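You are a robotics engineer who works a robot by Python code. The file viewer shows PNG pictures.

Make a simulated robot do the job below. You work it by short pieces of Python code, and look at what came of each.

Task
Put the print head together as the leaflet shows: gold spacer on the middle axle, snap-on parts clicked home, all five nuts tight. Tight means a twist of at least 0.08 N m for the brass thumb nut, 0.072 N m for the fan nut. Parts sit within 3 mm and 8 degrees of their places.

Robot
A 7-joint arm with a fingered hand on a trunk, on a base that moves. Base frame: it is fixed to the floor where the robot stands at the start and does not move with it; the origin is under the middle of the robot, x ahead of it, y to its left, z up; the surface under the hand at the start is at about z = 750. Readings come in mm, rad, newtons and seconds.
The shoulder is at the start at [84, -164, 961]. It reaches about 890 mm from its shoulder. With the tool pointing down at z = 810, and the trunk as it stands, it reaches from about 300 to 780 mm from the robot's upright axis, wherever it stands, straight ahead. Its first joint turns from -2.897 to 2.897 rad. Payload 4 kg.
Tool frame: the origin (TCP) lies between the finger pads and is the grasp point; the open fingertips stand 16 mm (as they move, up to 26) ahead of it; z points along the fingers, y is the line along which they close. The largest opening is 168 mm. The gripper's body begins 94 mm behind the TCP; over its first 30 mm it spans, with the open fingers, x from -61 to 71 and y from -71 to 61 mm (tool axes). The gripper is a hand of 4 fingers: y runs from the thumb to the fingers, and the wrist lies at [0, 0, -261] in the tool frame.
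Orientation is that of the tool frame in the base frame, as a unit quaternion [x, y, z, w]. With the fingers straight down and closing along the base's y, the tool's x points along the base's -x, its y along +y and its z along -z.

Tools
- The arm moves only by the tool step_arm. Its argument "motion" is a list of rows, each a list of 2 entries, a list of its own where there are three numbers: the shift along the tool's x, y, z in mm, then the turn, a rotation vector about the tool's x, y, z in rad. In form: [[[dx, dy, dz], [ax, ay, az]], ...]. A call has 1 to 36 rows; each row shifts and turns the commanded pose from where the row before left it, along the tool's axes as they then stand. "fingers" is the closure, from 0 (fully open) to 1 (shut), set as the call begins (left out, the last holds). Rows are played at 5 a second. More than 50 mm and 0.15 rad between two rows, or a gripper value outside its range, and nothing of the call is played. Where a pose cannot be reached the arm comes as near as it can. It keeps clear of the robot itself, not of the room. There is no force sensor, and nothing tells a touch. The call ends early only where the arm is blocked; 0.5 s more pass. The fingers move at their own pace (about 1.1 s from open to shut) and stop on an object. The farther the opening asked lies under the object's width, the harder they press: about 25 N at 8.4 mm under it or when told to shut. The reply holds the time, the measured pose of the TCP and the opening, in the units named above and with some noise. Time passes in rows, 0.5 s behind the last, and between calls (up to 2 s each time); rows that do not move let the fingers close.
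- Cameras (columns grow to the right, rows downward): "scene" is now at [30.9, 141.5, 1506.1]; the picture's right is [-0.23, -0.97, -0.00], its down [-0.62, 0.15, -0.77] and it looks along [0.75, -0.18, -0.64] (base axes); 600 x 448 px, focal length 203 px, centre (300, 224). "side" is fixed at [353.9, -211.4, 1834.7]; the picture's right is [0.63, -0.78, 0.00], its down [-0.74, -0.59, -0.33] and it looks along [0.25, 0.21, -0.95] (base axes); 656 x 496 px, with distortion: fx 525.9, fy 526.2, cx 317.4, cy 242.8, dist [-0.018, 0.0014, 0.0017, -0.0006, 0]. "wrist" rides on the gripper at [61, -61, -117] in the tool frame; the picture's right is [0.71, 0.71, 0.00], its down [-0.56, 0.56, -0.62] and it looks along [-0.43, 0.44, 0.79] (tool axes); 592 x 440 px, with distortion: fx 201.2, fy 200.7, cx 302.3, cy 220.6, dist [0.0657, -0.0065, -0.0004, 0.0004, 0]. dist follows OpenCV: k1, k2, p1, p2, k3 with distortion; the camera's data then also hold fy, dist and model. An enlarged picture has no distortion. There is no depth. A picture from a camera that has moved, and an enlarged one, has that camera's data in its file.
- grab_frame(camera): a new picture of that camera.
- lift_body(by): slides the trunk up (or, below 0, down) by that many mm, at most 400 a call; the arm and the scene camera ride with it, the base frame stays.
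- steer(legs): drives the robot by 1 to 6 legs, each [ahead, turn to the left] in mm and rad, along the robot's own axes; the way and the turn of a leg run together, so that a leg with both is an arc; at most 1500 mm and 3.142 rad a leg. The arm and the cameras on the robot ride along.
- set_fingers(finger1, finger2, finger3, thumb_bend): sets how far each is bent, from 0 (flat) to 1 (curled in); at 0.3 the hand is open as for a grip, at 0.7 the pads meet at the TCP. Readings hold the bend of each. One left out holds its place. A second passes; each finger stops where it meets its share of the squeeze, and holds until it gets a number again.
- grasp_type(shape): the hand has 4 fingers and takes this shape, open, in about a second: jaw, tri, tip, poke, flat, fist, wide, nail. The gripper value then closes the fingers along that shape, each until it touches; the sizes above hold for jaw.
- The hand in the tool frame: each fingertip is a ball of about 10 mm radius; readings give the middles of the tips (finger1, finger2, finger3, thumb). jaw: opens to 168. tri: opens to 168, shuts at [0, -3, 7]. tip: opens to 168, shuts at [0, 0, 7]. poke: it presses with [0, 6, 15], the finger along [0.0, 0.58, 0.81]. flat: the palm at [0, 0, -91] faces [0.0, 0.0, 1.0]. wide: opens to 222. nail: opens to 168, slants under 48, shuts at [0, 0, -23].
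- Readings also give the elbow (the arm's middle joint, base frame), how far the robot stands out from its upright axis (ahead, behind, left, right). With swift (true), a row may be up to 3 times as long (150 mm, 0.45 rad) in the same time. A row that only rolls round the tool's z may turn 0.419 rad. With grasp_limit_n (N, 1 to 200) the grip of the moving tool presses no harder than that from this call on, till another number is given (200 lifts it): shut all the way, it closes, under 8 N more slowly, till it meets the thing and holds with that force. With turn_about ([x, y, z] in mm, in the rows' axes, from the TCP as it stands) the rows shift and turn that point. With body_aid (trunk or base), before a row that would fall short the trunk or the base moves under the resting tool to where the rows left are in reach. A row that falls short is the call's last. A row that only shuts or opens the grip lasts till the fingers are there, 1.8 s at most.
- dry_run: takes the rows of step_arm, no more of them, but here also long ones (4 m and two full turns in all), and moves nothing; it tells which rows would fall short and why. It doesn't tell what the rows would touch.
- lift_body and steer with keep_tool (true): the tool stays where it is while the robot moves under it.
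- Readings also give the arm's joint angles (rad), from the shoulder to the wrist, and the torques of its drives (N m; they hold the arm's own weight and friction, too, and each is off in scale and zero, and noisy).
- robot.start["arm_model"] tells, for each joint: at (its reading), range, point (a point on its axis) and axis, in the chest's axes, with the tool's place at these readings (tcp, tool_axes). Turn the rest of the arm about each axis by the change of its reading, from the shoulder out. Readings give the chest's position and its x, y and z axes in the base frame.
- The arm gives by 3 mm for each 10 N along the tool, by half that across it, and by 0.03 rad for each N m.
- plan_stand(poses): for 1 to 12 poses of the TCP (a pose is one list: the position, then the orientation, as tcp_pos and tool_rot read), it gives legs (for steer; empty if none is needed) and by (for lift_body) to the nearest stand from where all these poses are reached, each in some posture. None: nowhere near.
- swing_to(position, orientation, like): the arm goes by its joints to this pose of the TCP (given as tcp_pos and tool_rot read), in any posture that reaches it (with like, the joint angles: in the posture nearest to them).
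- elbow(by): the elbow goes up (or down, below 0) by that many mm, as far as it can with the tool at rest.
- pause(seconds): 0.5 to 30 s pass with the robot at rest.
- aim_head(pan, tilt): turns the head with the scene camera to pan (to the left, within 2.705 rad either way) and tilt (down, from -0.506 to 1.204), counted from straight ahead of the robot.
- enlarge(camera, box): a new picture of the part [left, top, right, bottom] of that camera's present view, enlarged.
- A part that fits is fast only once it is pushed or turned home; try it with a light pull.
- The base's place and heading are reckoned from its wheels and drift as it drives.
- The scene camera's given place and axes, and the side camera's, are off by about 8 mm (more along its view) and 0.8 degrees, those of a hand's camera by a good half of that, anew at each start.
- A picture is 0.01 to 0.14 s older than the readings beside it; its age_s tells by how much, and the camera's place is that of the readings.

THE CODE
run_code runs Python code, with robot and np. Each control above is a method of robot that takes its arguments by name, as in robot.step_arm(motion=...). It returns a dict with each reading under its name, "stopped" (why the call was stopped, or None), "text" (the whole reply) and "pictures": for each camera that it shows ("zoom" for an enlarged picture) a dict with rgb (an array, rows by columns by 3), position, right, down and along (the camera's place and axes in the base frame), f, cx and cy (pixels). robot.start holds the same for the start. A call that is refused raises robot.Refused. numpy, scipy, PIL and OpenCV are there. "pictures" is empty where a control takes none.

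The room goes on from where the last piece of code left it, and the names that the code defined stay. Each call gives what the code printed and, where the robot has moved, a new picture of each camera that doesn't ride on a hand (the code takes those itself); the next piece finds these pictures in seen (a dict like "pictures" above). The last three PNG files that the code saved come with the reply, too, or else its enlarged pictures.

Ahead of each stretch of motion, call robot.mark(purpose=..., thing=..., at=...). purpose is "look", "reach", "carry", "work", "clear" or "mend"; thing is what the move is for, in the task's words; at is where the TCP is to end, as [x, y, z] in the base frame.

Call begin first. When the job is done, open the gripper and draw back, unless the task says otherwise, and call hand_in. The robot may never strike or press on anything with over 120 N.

Request:
begin()

```text
The code runs in /workdir/runs/start0.
time_s: 0.0
tcp_pos: [270.4, -275.7, 1071.7]
tool_rot: [0.0, 1.0, 0.0, -0.001]
grip_width: 168.1
shape: jaw
bend: [0.3, 0.3, 0.3, 0.3]
fingertips: [[93.4, -0.5, 6.8], [0.2, 93.0, 6.9], [-92.4, 0.5, 7.4], [-0.6, -93.1, 6.8]]
joint angles: [1.426, -0.703, -0.37, 1.943, -0.555, 1.569, -1.738]
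joint torques: [-0.37, -0.1, -3.35, -5.85, 0.03, 0.01, 0.02]
elbow: [39.5, -123.6, 1300.8]
trunk travel left (down, up): [-525.0, 65.0]
robot x, y, heading: [-1.0, 1.5, 0.004]
stands out: [375.0, 255.0, 267.0, 381.0]
chest position: [1.0, 0.9, 1040.6]
chest axes: [[1.0, 0.0, 0.0], [0.0, 1.0, 0.0], [0.0, 0.0, 1.0]]
head pan, tilt: [-0.232, 0.688]
at 0 s; pictures: scene, side
```

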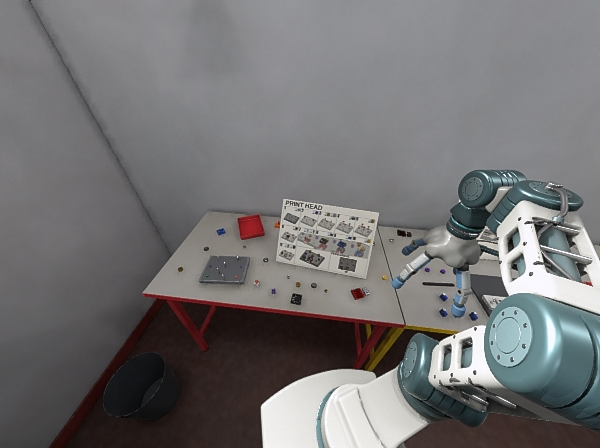

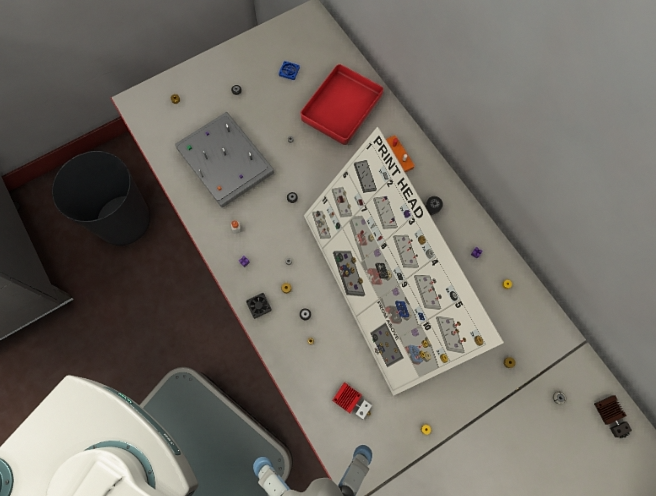

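```python
from PIL import Image
import json
print(robot.start.keys())
print(robot.start['arm_model'])
def sv(p,name):
    Image.fromarray(np.asarray(p['rgb']).astype(np.uint8)).save(name)
r=robot.enlarge(camera='scene',box=[270,190,390,285])
z=r['pictures']['zoom']; print({k:v for k,v in z.items() if k!='rgb'}, z['rgb'].shape)
sv(z,'leaf.png')
print(r['text'])
```

```text
dict_keys(['stopped', 'text', 'time_s', 'tcp_pos', 'tool_rot', 'grip_width', 'shape', 'bend', 'fingertips', 'joint angles', 'joint torques', 'elbow', 'trunk travel left (down, up)', 'robot x, y, heading', 'stands out', 'chest position', 'chest axes', 'head pan, tilt', 'pictures', 'arm_model'])
{'at': [1.42628, -0.70372, -0.37036, 1.94273, -0.55449, 1.5694, -1.73887], 'range': [[-2.86234, 2.86234], [-2.35619, 2.35619], [-1.46608, 2.05949], [0.03491, 2.56563], [-1.46608, 1.46608], [-2.00713, 2.00713], [-3.00197, 3.00197]], 'point': [[60.0, 0.0, -159.7], [83.9, -164.2, -79.7], [83.9, -164.2, 0.1], [37.9, -123.6, 257.6], [196.6, -263.5, 293.2], [270.4, -276.0, 293.1], [270.4, -276.0, 223.1]], 'axis': [[0.0, 0.0, -1.0], [0.0, 0.0, -1.0], [0.6613, 0.7502, -0.0001], [0.6613, 0.7502, -0.0001], [-0.0012, 0.001, -1.0], [0.1673, 0.9859, 0.0008], [0.0002, 0.0007, -1.0]], 'slides': [False, False, False, False, False, False, False], 'tcp': [270.5, -275.8, 32.3], 'tool_axes': [[-1.0, 0.0, -0.0002], [0.0, 1.0, 0.0007], [0.0002, 0.0007, -1.0]]}
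{'position': array([  30.9,  141.5, 1506.1]), 'right': array([-2.295e-01, -9.733e-01, -1.000e-04]), 'down': array([-0.6184,  0.1458, -0.7723]), 'along': array([ 0.7517, -0.1772, -0.6353]), 'f': 955.8, 'cx': 158.5, 'cy': 160.3, 'age_s': 0.015} (448, 600, 3)
4.72 times; it has an f, cx and cy of its own
at 0 s; pictures: leaf.png
```

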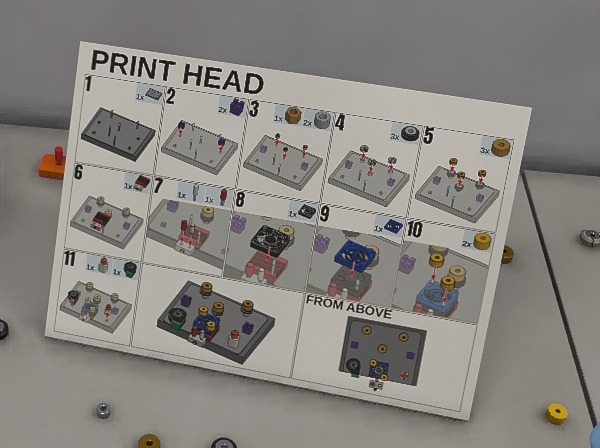

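```python
import cv2
def zoom(cam,box,name=None):
    r=robot.enlarge(camera=cam,box=box)
    z=r['pictures']['zoom']
    if name: sv(z,name)
    return z
def cam_info(z): return {k:v for k,v in z.items() if k!='rgb'}
S=robot.start['pictures']['side']; C=robot.start['pictures']['scene']
print(cam_info(S)); print(cam_info(C))
z1=zoom('side',[295,120,405,203],'a.png')
print(cam_info(z1), z1['rgb'].shape)
z2=zoom('side',[350,200,460,283],'b.png')
z3=zoom('side',[380,280,490,363],'c.png')
```

```text
{'position': array([ 353.9, -211.4, 1834.7]), 'right': array([ 0.6279, -0.7783,  0.    ]), 'down': array([-0.7355, -0.5934, -0.3269]), 'along': array([ 0.2544,  0.2053, -0.9451]), 'f': 525.9, 'cx': 317.4, 'cy': 242.8, 'fy': 526.2, 'dist': array([-0.018 ,  0.0014,  0.0017, -0.0006,  0.    ]), 'model': 'radial', 'age_s': 0.025}
{'position': array([  30.9,  141.5, 1506.1]), 'right': array([-2.295e-01, -9.733e-01, -1.000e-04]), 'down': array([-0.6184,  0.1458, -0.7723]), 'along': array([ 0.7517, -0.1772, -0.6353]), 'f': 202.7, 'cx': 300.0, 'cy': 224.0, 'age_s': 0.015}
{'position': array([ 353.9, -211.4, 1834.7]), 'right': array([ 0.6279, -0.7783,  0.    ]), 'down': array([-0.7355, -0.5934, -0.3269]), 'along': array([ 0.2544,  0.2053, -0.9451]), 'f': 3128.8, 'cx': 133.4, 'cy': 735.3, 'age_s': 0.025} (502, 656, 3)
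at 0 s; pictures: a.png, b.png, c.png
```

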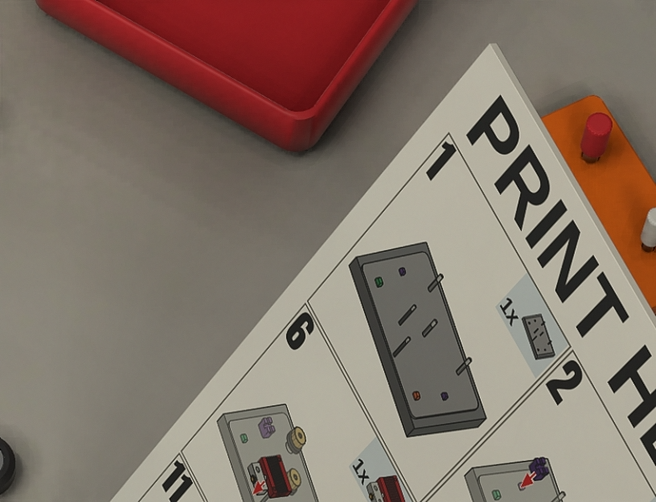

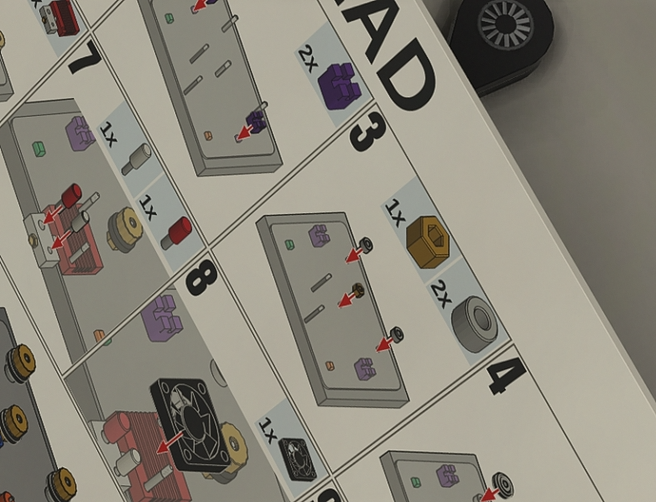

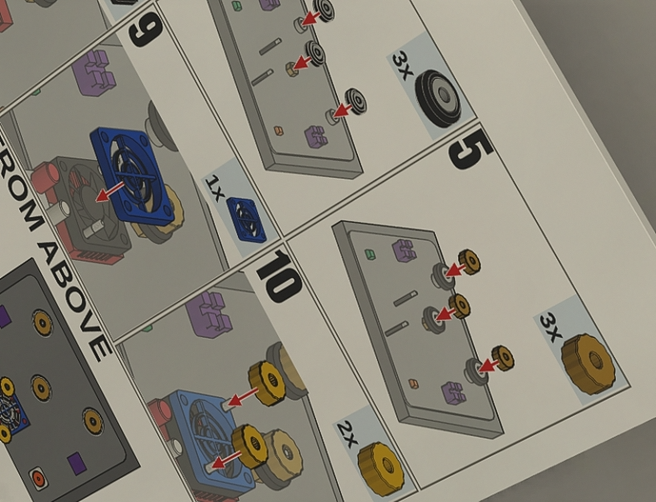

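```python
def mosaic(cam, region, W,H, scale=6.0):
    # returns undistorted hi-res mosaic with own f,cx,cy
    l,t,r_,b=region
    bw=int(W/scale); bh=int(H/scale)
    tiles=[]
    xs=list(np.arange(l,r_-1,bw-6)); ys=list(np.arange(t,b-1,bh-6))
    for y in ys:
        for x in xs:
            x0=int(min(x,W-bw)); y0=int(min(y,H-bh))
            tiles.append(zoom(cam,[x0,y0,x0+bw,y0+bh]))
    F=tiles[0]['f']
    # bounds
    lo=np.array([1e9,1e9]);hi=-lo
    for z in tiles:
        h,w=z['rgb'].shape[:2]; s=F/z['f']
        lo=np.minimum(lo,[(0-z['cx'])*s,(0-z['cy'])*s]); hi=np.maximum(hi,[(w-z['cx'])*s,(h-z['cy'])*s])
    size=np.ceil(hi-lo).astype(int)
    acc=np.zeros((size[1],size[0],3),np.float32); wt=np.zeros((size[1],size[0]),np.float32)
    for z in tiles:
        h,w=z['rgb'].shape[:2]; s=F/z['f']
        M=np.array([[s,0,-z['cx']*s-lo[0]],[0,s,-z['cy']*s-lo[1]]])
        wx=np.minimum(np.arange(w)+1,w-np.arange(w)).clip(0,20); wy=np.minimum(np.arange(h)+1,h-np.arange(h)).clip(0,20)
        ww=np.outer(wy,wx).astype(np.float32)
        acc+=cv2.warpAffine(z['rgb'].astype(np.float32)*ww[...,None],M,tuple(size))
        wt+=cv2.warpAffine(ww,M,tuple(size))
    out=dict(cam_info(tiles[0])); out['rgb']=(acc/np.maximum(wt,1e-3)[...,None]).clip(0,255).astype(np.uint8)
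    out['f']=F; out['cx']=-lo[0]; out['cy']=-lo[1]
    return out
import time
t0=time.time()
MS=mosaic('side',[100,0,656,470],656,496)
print(time.time()-t0, MS['rgb'].shape, cam_info(MS))
sv(MS,'ms_full.png')
Image.fromarray(MS['rgb']).resize((MS['rgb'].shape[1]//3,MS['rgb'].shape[0]//3),Image.LANCZOS).save('ms.png')
```

```text
62.73897838592529 (2995, 3346, 3) {'position': array([ 353.9, -211.4, 1834.7]), 'right': array([ 0.6279, -0.7783,  0.    ]), 'down': array([-0.7355, -0.5934, -0.3269]), 'along': array([ 0.2544,  0.2053, -0.9451]), 'f': 3128.8, 'cx': np.float64(1302.8), 'cy': np.float64(1470.641757670307), 'age_s': 0.025}
at 0 s; pictures: ms.png
```

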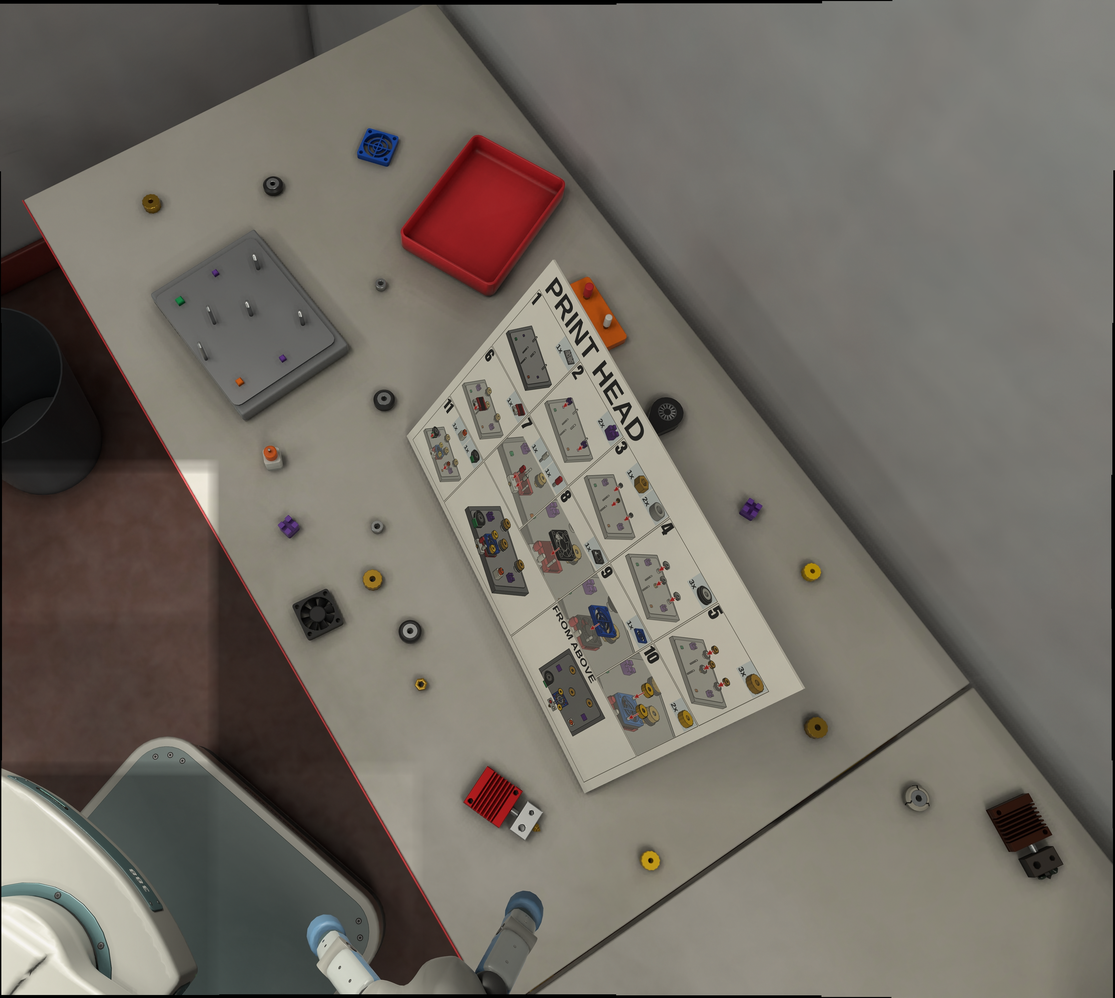

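```python
src=np.float32([[553,260],[803,688],[585,793],[407,436]])*3
Wl,Hl=2100,1480
Hm=cv2.getPerspectiveTransform(src,np.float32([[0,0],[Wl,0],[Wl,Hl],[0,Hl]]))
L=cv2.warpPerspective(MS['rgb'],Hm,(Wl,Hl),flags=cv2.INTER_CUBIC)
Image.fromarray(L[150:620]).save('a.png'); Image.fromarray(L[580:1030]).save('b.png'); Image.fromarray(L[1000:]).save('c.png')
```

```text
at 0 s; pictures: none, as the robot has not moved
```

View /workdir/runs/start0/a.png

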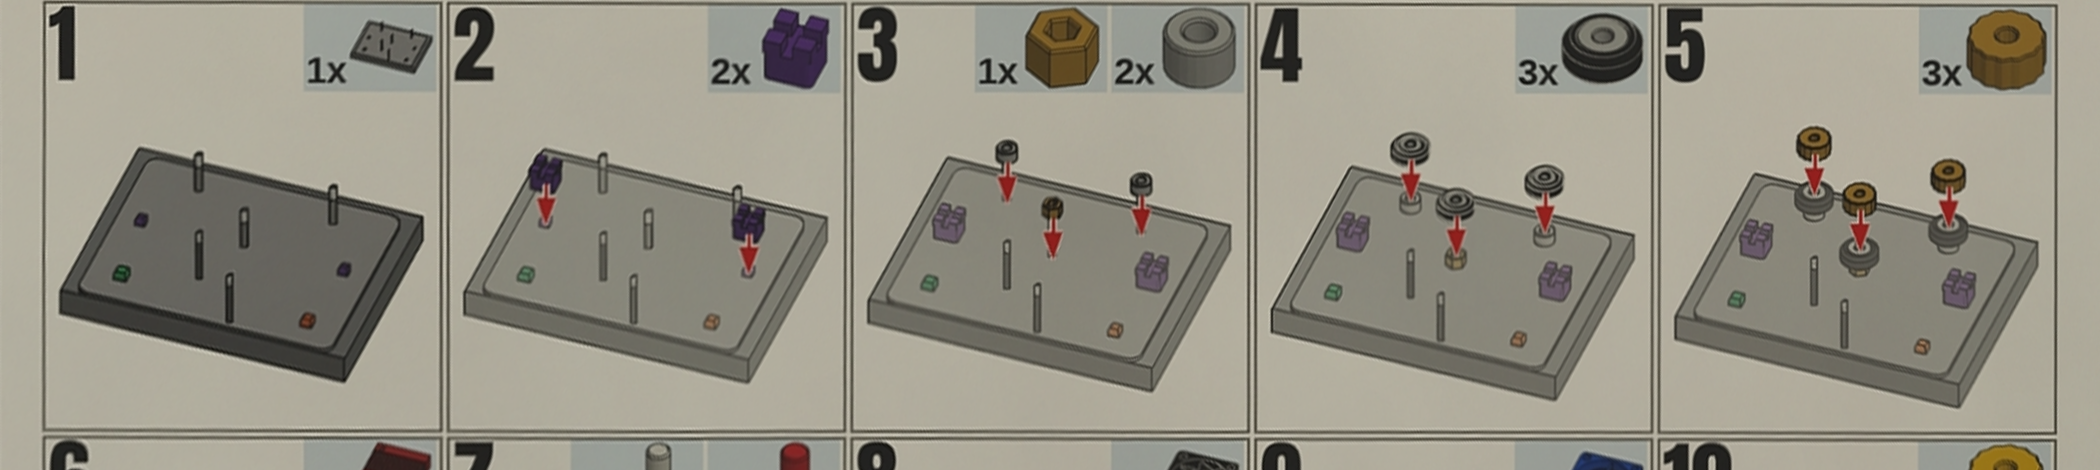

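View /workdir/runs/start0/b.png

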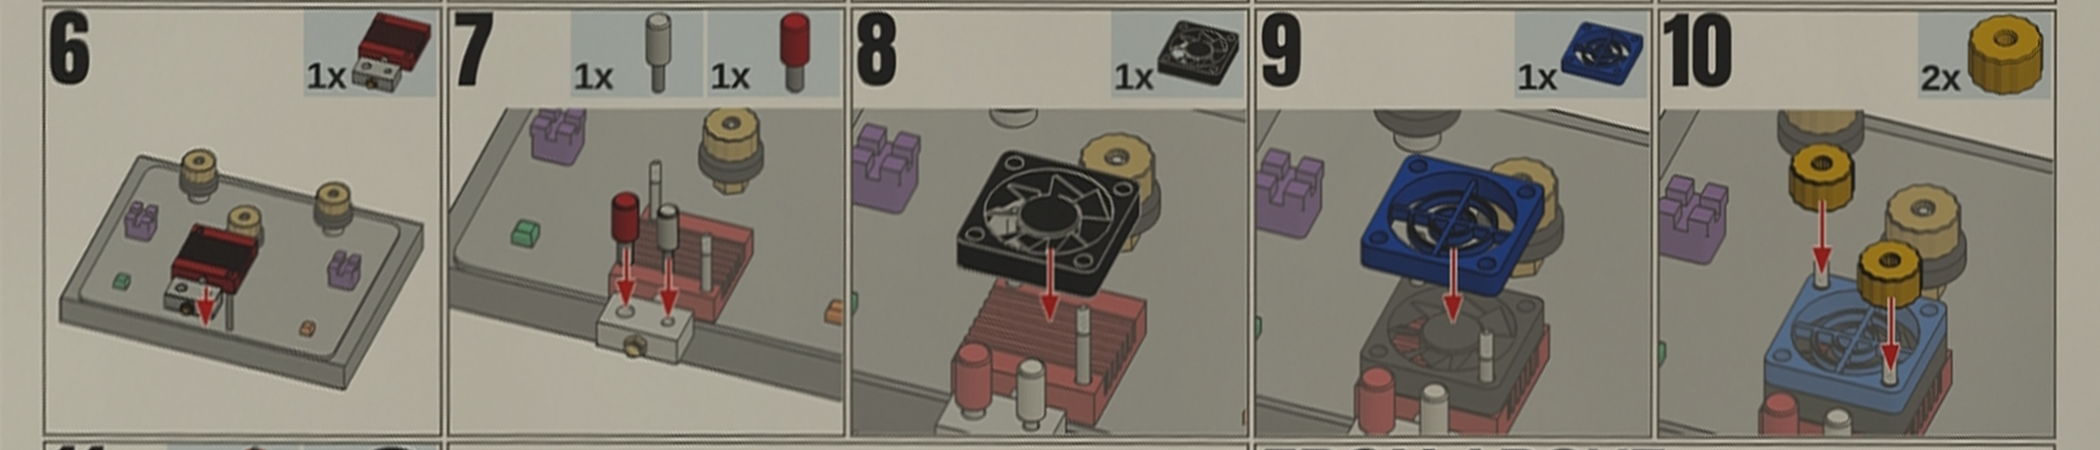

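View /workdir/runs/start0/c.png

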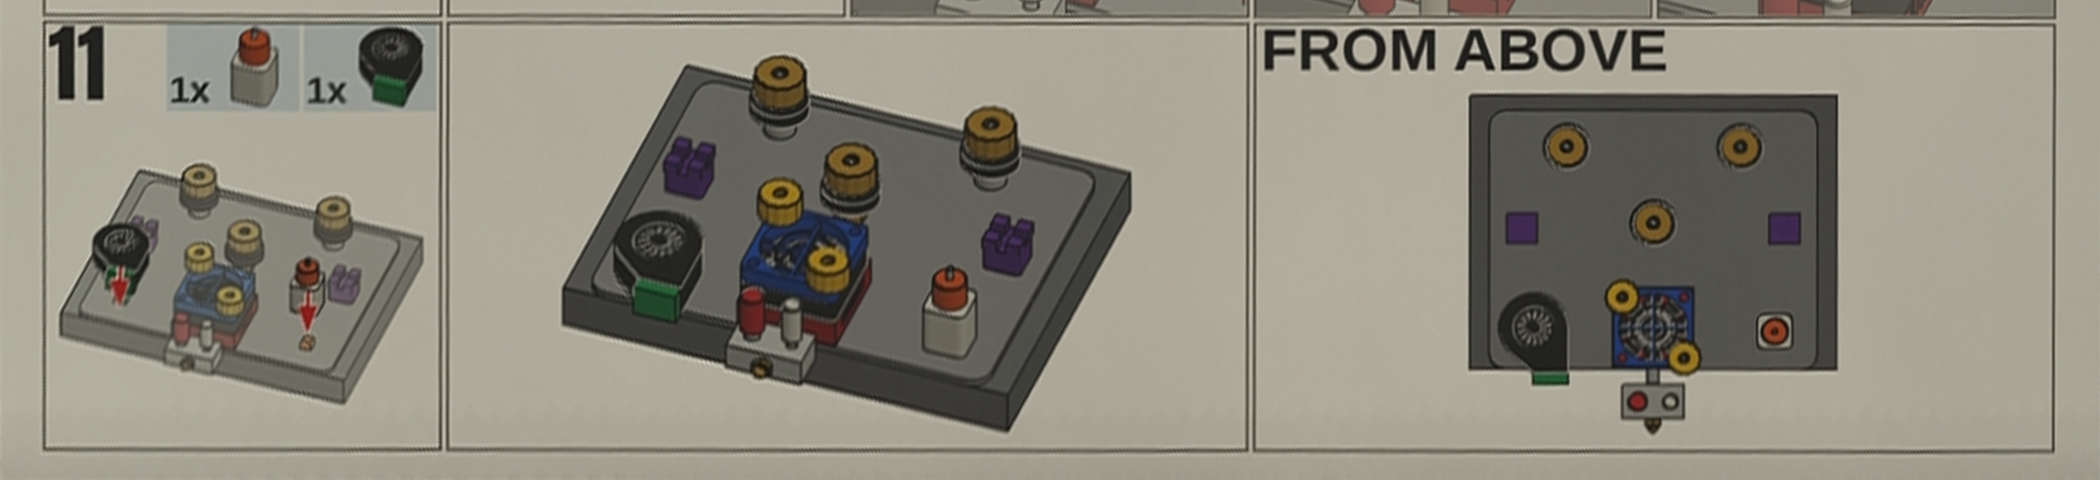

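```python
import os
_n=[0]
def show(arr,tag='v',scale=1):
    _n[0]+=1
    a=np.asarray(arr).astype(np.uint8)
    if scale!=1: a=cv2.resize(a,None,fx=scale,fy=scale,interpolation=cv2.INTER_CUBIC)
    name=f'{tag}_{_n[0]}.png'; Image.fromarray(a).save(name); return name
M=MS['rgb']
show(M[660:1300,430:1080],'plate',2)
items={'brass1':(152,203),'wheel1':(273,186),'guard':(378,147),'spacer1':(381,285),'wheel2':(384,400),'probe':(272,457),'clip1':(289,526),'spacer2':(377,526),'brass2':(372,579),'fan':(318,614),'wheel3':(410,631),'gold':(421,684),'fannut1':(650,860),'brass3':(816,727),'fannut2':(812,572),'clip2':(751,509),'blower':(666,413),'pinr':(589,292),'pinw':(608,322),'other':(917,798)}
tiles=[]
for k,(u,v) in items.items():
    t=cv2.resize(M[v*3-85:v*3+85,u*3-85:u*3+85],None,fx=2,fy=2,interpolation=cv2.INTER_CUBIC).copy()
    cv2.putText(t,k,(5,20),0,0.7,(255,255,255),2); tiles.append(t)
show(np.vstack([np.hstack(tiles[i*5:i*5+5]) for i in range(4)]),'parts')
show(M[2270:2550,1360:1660],'hot',3)
```

```text
at 0 s; pictures: plate_1.png, parts_2.png, hot_3.png
```

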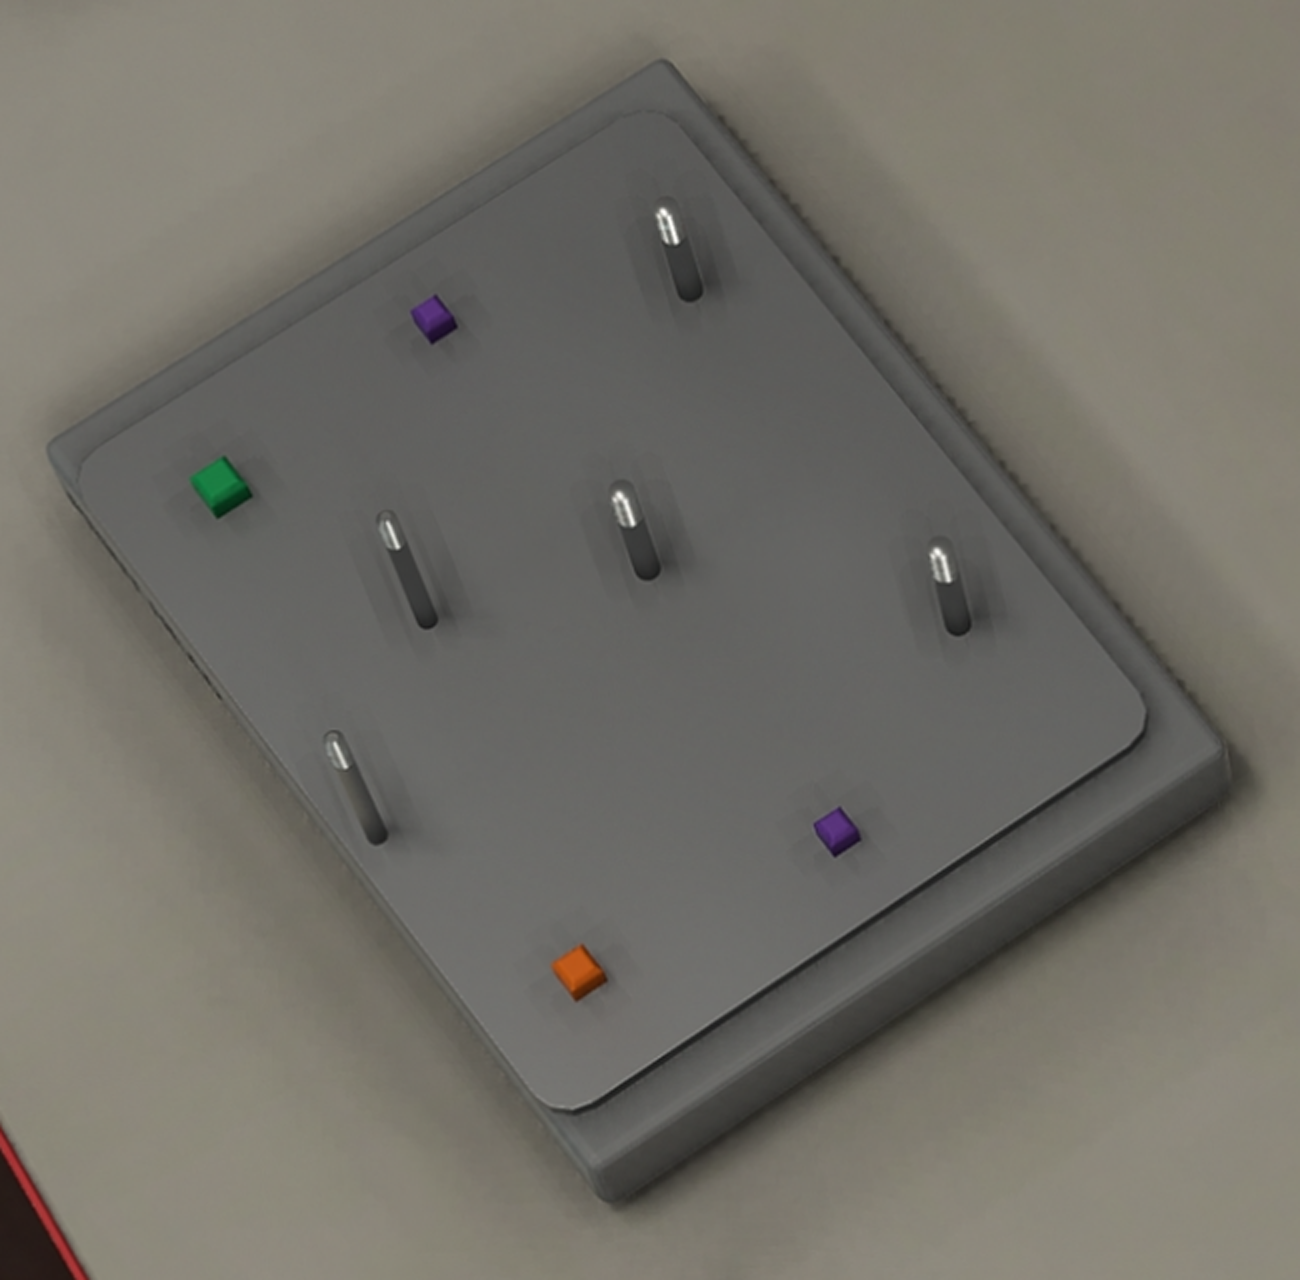

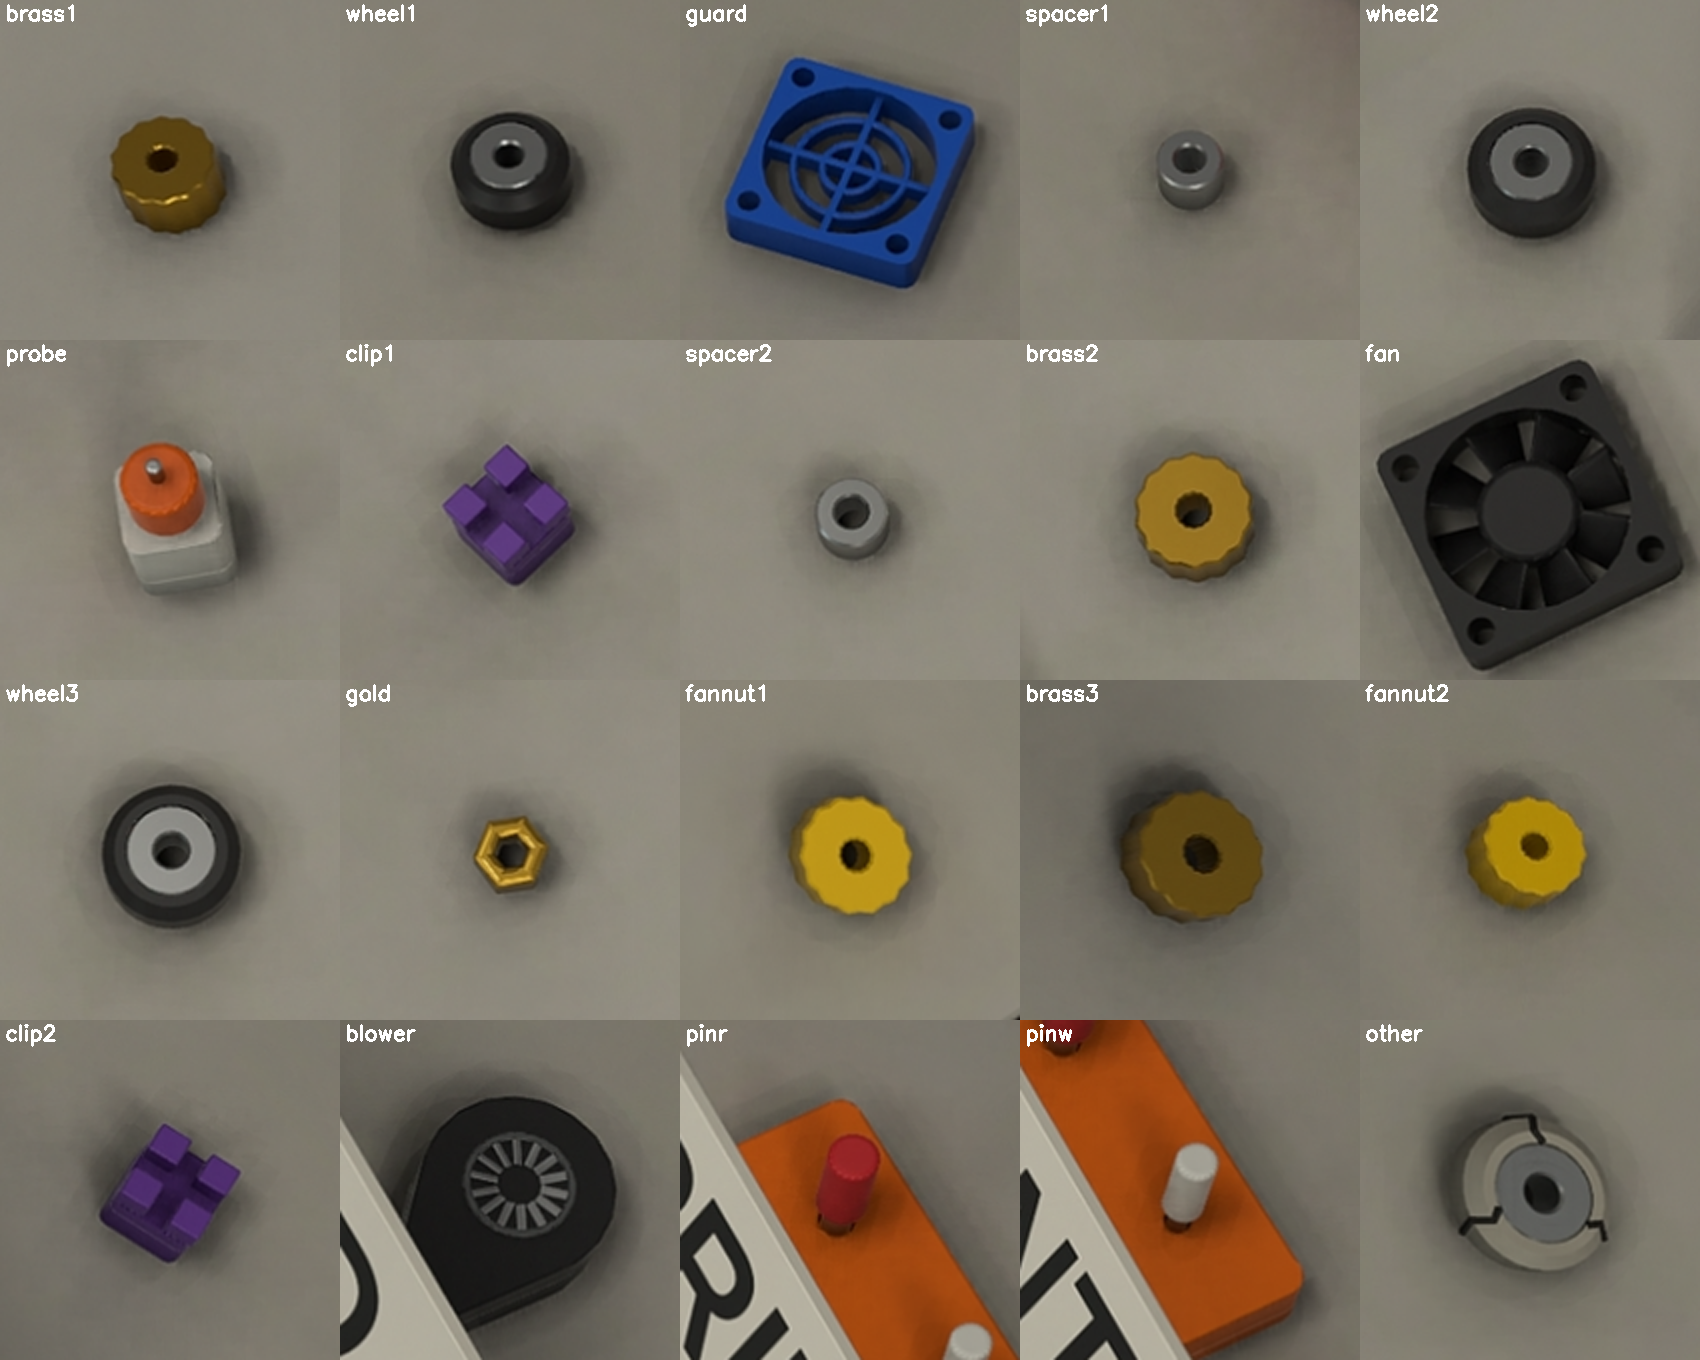

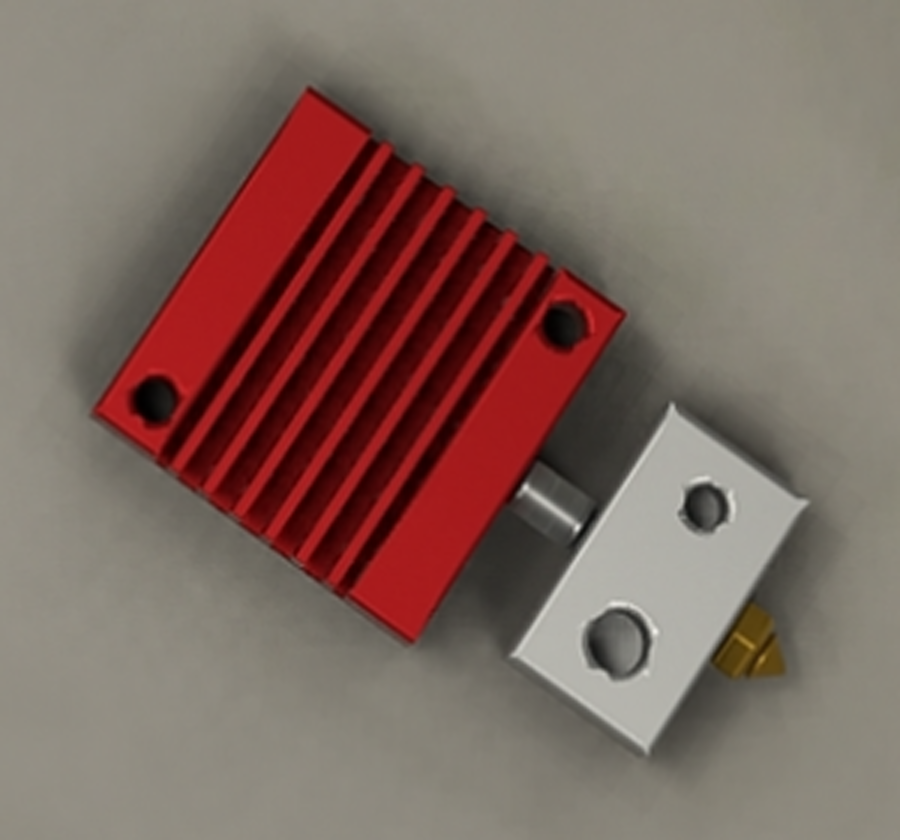

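```python
from scipy.spatial.transform import Rotation as Rot
np.set_printoptions(precision=2,suppress=True,linewidth=160)
def camR(c):
    R=np.array([c['right'],c['down'],c['along']],float).T
    u,_,vt=np.linalg.svd(R); return u@vt
def ray(c,u,v):
    fy=c.get('fy',c['f']) if 'dist' in c else c['f']
    if 'dist' in c:
        K=np.array([[c['f'],0,c['cx']],[0,fy,c['cy']],[0,0,1.]])
        p=cv2.undistortPoints(np.array([[[u,v]]],float),K,np.array(c['dist'],float))[0,0]
        d=np.array([p[0],p[1],1])
    else: d=np.array([(u-c['cx'])/c['f'],(v-c['cy'])/fy,1])
    d=camR(c)@d; return np.array(c['position'],float), d/np.linalg.norm(d)
def onz(c,u,v,z):
    o,d=ray(c,u,v); return o+d*(z-o[2])/d[2]
def proj(c,P):
    P=np.atleast_2d(P).astype(float); q=(P-np.array(c['position']))@camR(c)
    x=q[:,0]/q[:,2]; y=q[:,1]/q[:,2]; fy=c['f']
    if 'dist' in c:
        k1,k2,p1,p2,k3=c['dist']; r2=x*x+y*y; s=1+k1*r2+k2*r2*r2+k3*r2**3
        x,y=x*s+2*p1*x*y+p2*(r2+2*x*x), y*s+p1*(r2+2*y*y)+2*p2*x*y; fy=c['fy']
    return np.c_[c['f']*x+c['cx'],fy*y+c['cy']].squeeze()
for k,(u,v) in items.items(): print(k,onz(MS,u*3,v*3,757))
for k,(u,v) in {'hot':(495,797),'pl1':(152,295),'pl2':(253,230),'pl3':(348,345),'pl4':(243,412)}.items(): print(k,onz(MS,u*3,v*3,765))
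for k,(u,v) in {'t1':(25,202),'t2':(435,3),'t3':(968,686),'t4':(465,955),'lb1':(585,793),'lb2':(407,436)}.items(): print(k,onz(MS,u*3,v*3,750))
w=robot.grab_frame(camera='wrist')['pictures']['wrist']; print(cam_info(w)); show(w['rgb'],'w',2)
z=zoom('scene',[140,200,290,312]); show(z['rgb'],'sc',2)
zc2=zoom('scene',[280,190,430,320]); show(zc2['rgb'],'sc',2)
```

```text
brass1 [715.68 518.81 757.  ]
wheel1 [825.55 421.13 757.  ]
guard [949.17 358.09 757.  ]
spacer1 [803.06 231.3  757.  ]
wheel2 [692.18 134.35 757.  ]
probe [561.61 186.71 757.  ]
clip1 [513.61 119.17 757.  ]
spacer2 [573.32  45.16 757.  ]
brass2 [524.83  11.51 757.  ]
fan [460.27  31.35 757.  ]
wheel3 [506.98 -55.3  757.  ]
gold [471.5  -98.98 757.  ]
fannut1 [ 479.35 -380.13  757.  ]
brass3 [ 689.33 -438.    757.  ]
fannut2 [ 824.8  -348.11  757.  ]
clip2 [ 843.31 -258.74  757.  ]
blower [ 878.65 -122.13  757.  ]
pinr [948.77  35.88 757.  ]
pinw [930.76  -4.47 757.  ]
other [ 693.27 -552.94  757.  ]
hot [ 430.56 -226.4   765.  ]
pl1 [622.75 426.39 765.  ]
pl2 [761.21 393.89 765.  ]
pl3 [716.46 207.52 765.  ]
pl4 [579.82 244.71 765.  ]
t1 [622.02 644.82 750.  ]
t2 [1173.18  448.37  750.  ]
t3 [ 825.61 -539.49  750.  ]
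t4 [ 299.33 -293.06  750.  ]
lb1 [ 491.18 -294.3   750.  ]
lb2 [676.75  88.36 750.  ]
{'position': array([ 209.5, -336.6, 1189.6]), 'right': array([-0.71,  0.71,  0.  ]), 'down': array([0.56, 0.56, 0.61]), 'along': array([ 0.43,  0.43, -0.79]), 'f': 201.2, 'cx': 302.3, 'cy': 220.6, 'fy': 200.7, 'dist': array([ 0.07, -0.01, -0.  ,  0.  ,  0.  ]), 'model': 'radial', 'age_s': 0.016}
at 0 s; pictures: w_4.png, sc_5.png, sc_6.png
```

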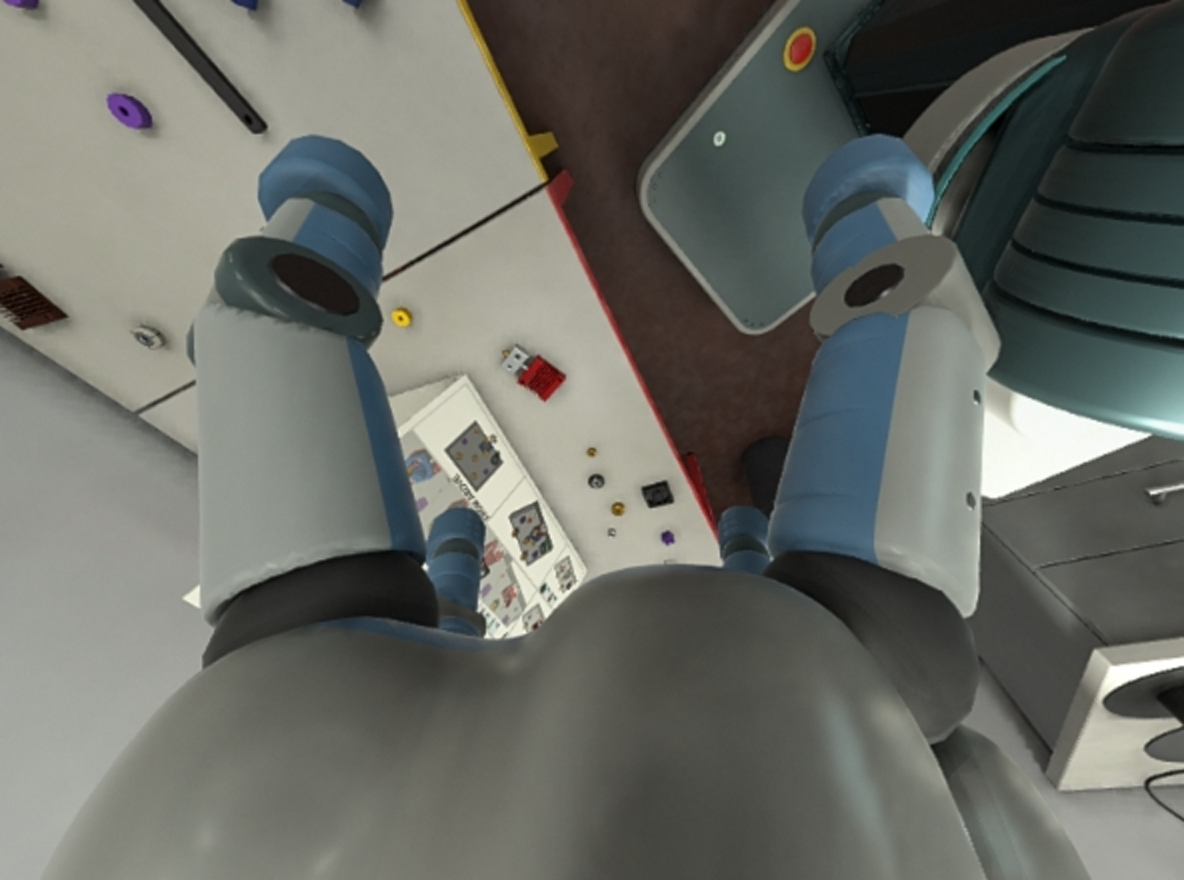

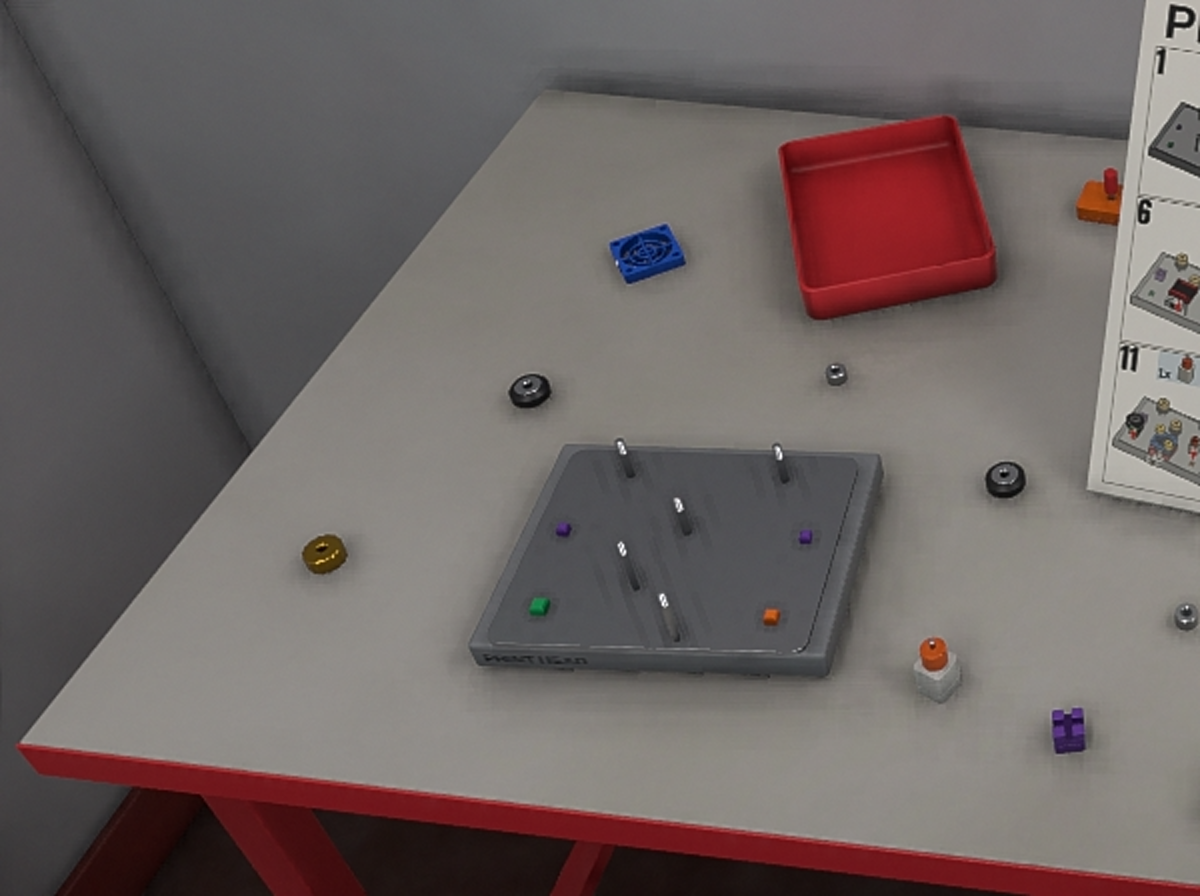

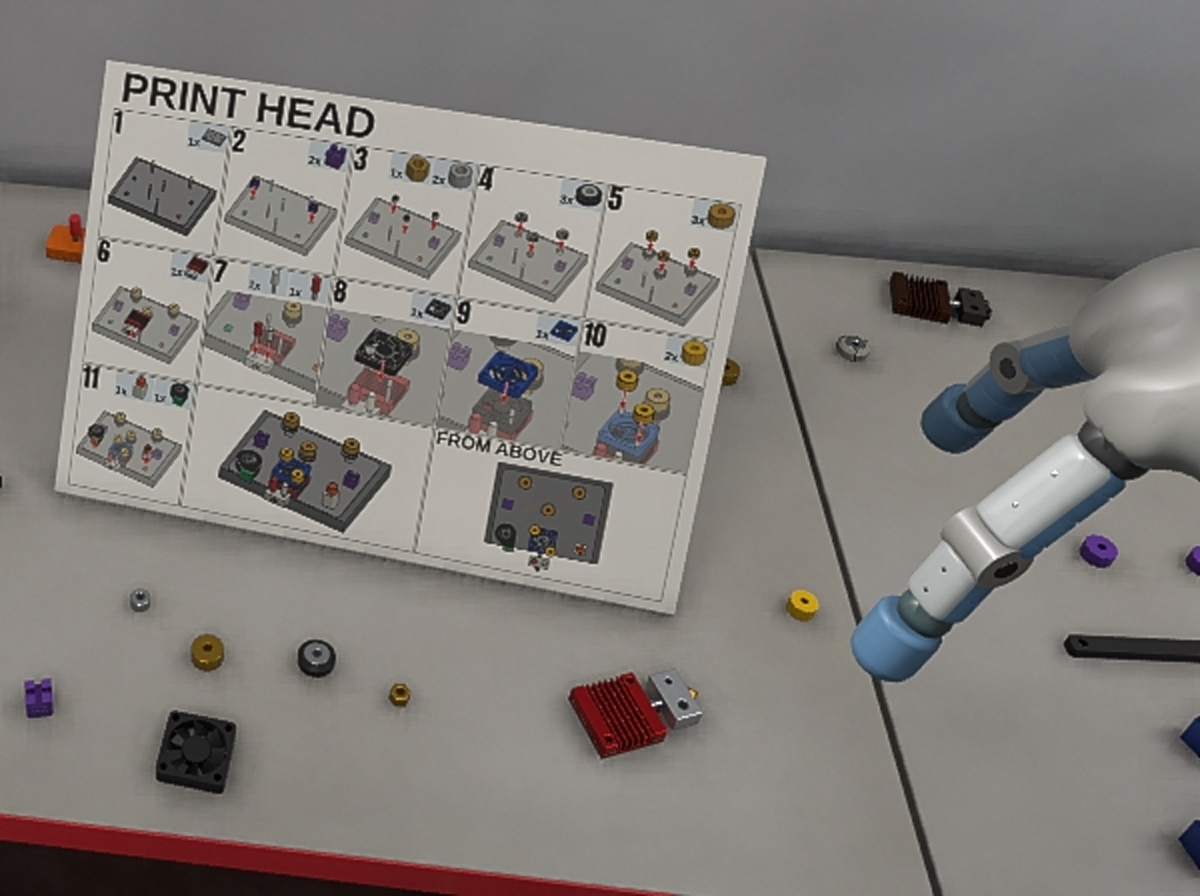

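```python
MC=mosaic('scene',[135,185,410,325],600,448)
print(MC['rgb'].shape, cam_info(MC)); show(MC['rgb'],'mc')
def tri(obs):
    A=np.zeros((3,3));b=np.zeros(3)
    for c,u,v in obs:
        o,d=ray(c,u,v); P=np.eye(3)-np.outer(d,d); A+=P; b+=P@o
    X=np.linalg.solve(A,b)
    res=[np.linalg.norm(np.cross(X-ray(c,u,v)[0],ray(c,u,v)[1])) for c,u,v in obs]
    return X,np.array(res)
for k,s,c in [('TL',(553,260),(107,60)),('TR',(803,688),(766,157)),('BR',(585,793),(675,613)),('BL',(407,436),(56,491))]:
    print(k,tri([(MS,s[0]*3,s[1]*3),(zc2,c[0]/2,c[1]/2)]))
```

```text
(1264, 1728, 3) {'position': array([  30.9,  141.5, 1506.1]), 'right': array([-0.23, -0.97, -0.  ]), 'down': array([-0.62,  0.15, -0.77]), 'along': array([ 0.75, -0.18, -0.64]), 'f': 1216.1, 'cx': np.float64(990.0), 'cy': np.float64(236.0), 'age_s': 0.015}
TL (array([823.97,  29.5 , 999.02]), array([4.09, 4.09]))
TR (array([ 643.11, -362.07,  981.61]), array([5.39, 5.39]))
BR (array([ 502.08, -290.51,  714.23]), array([9.12, 9.12]))
BL (array([686.18, 100.06, 733.44]), array([7.85, 7.85]))
at 0 s; pictures: mc_7.png
```

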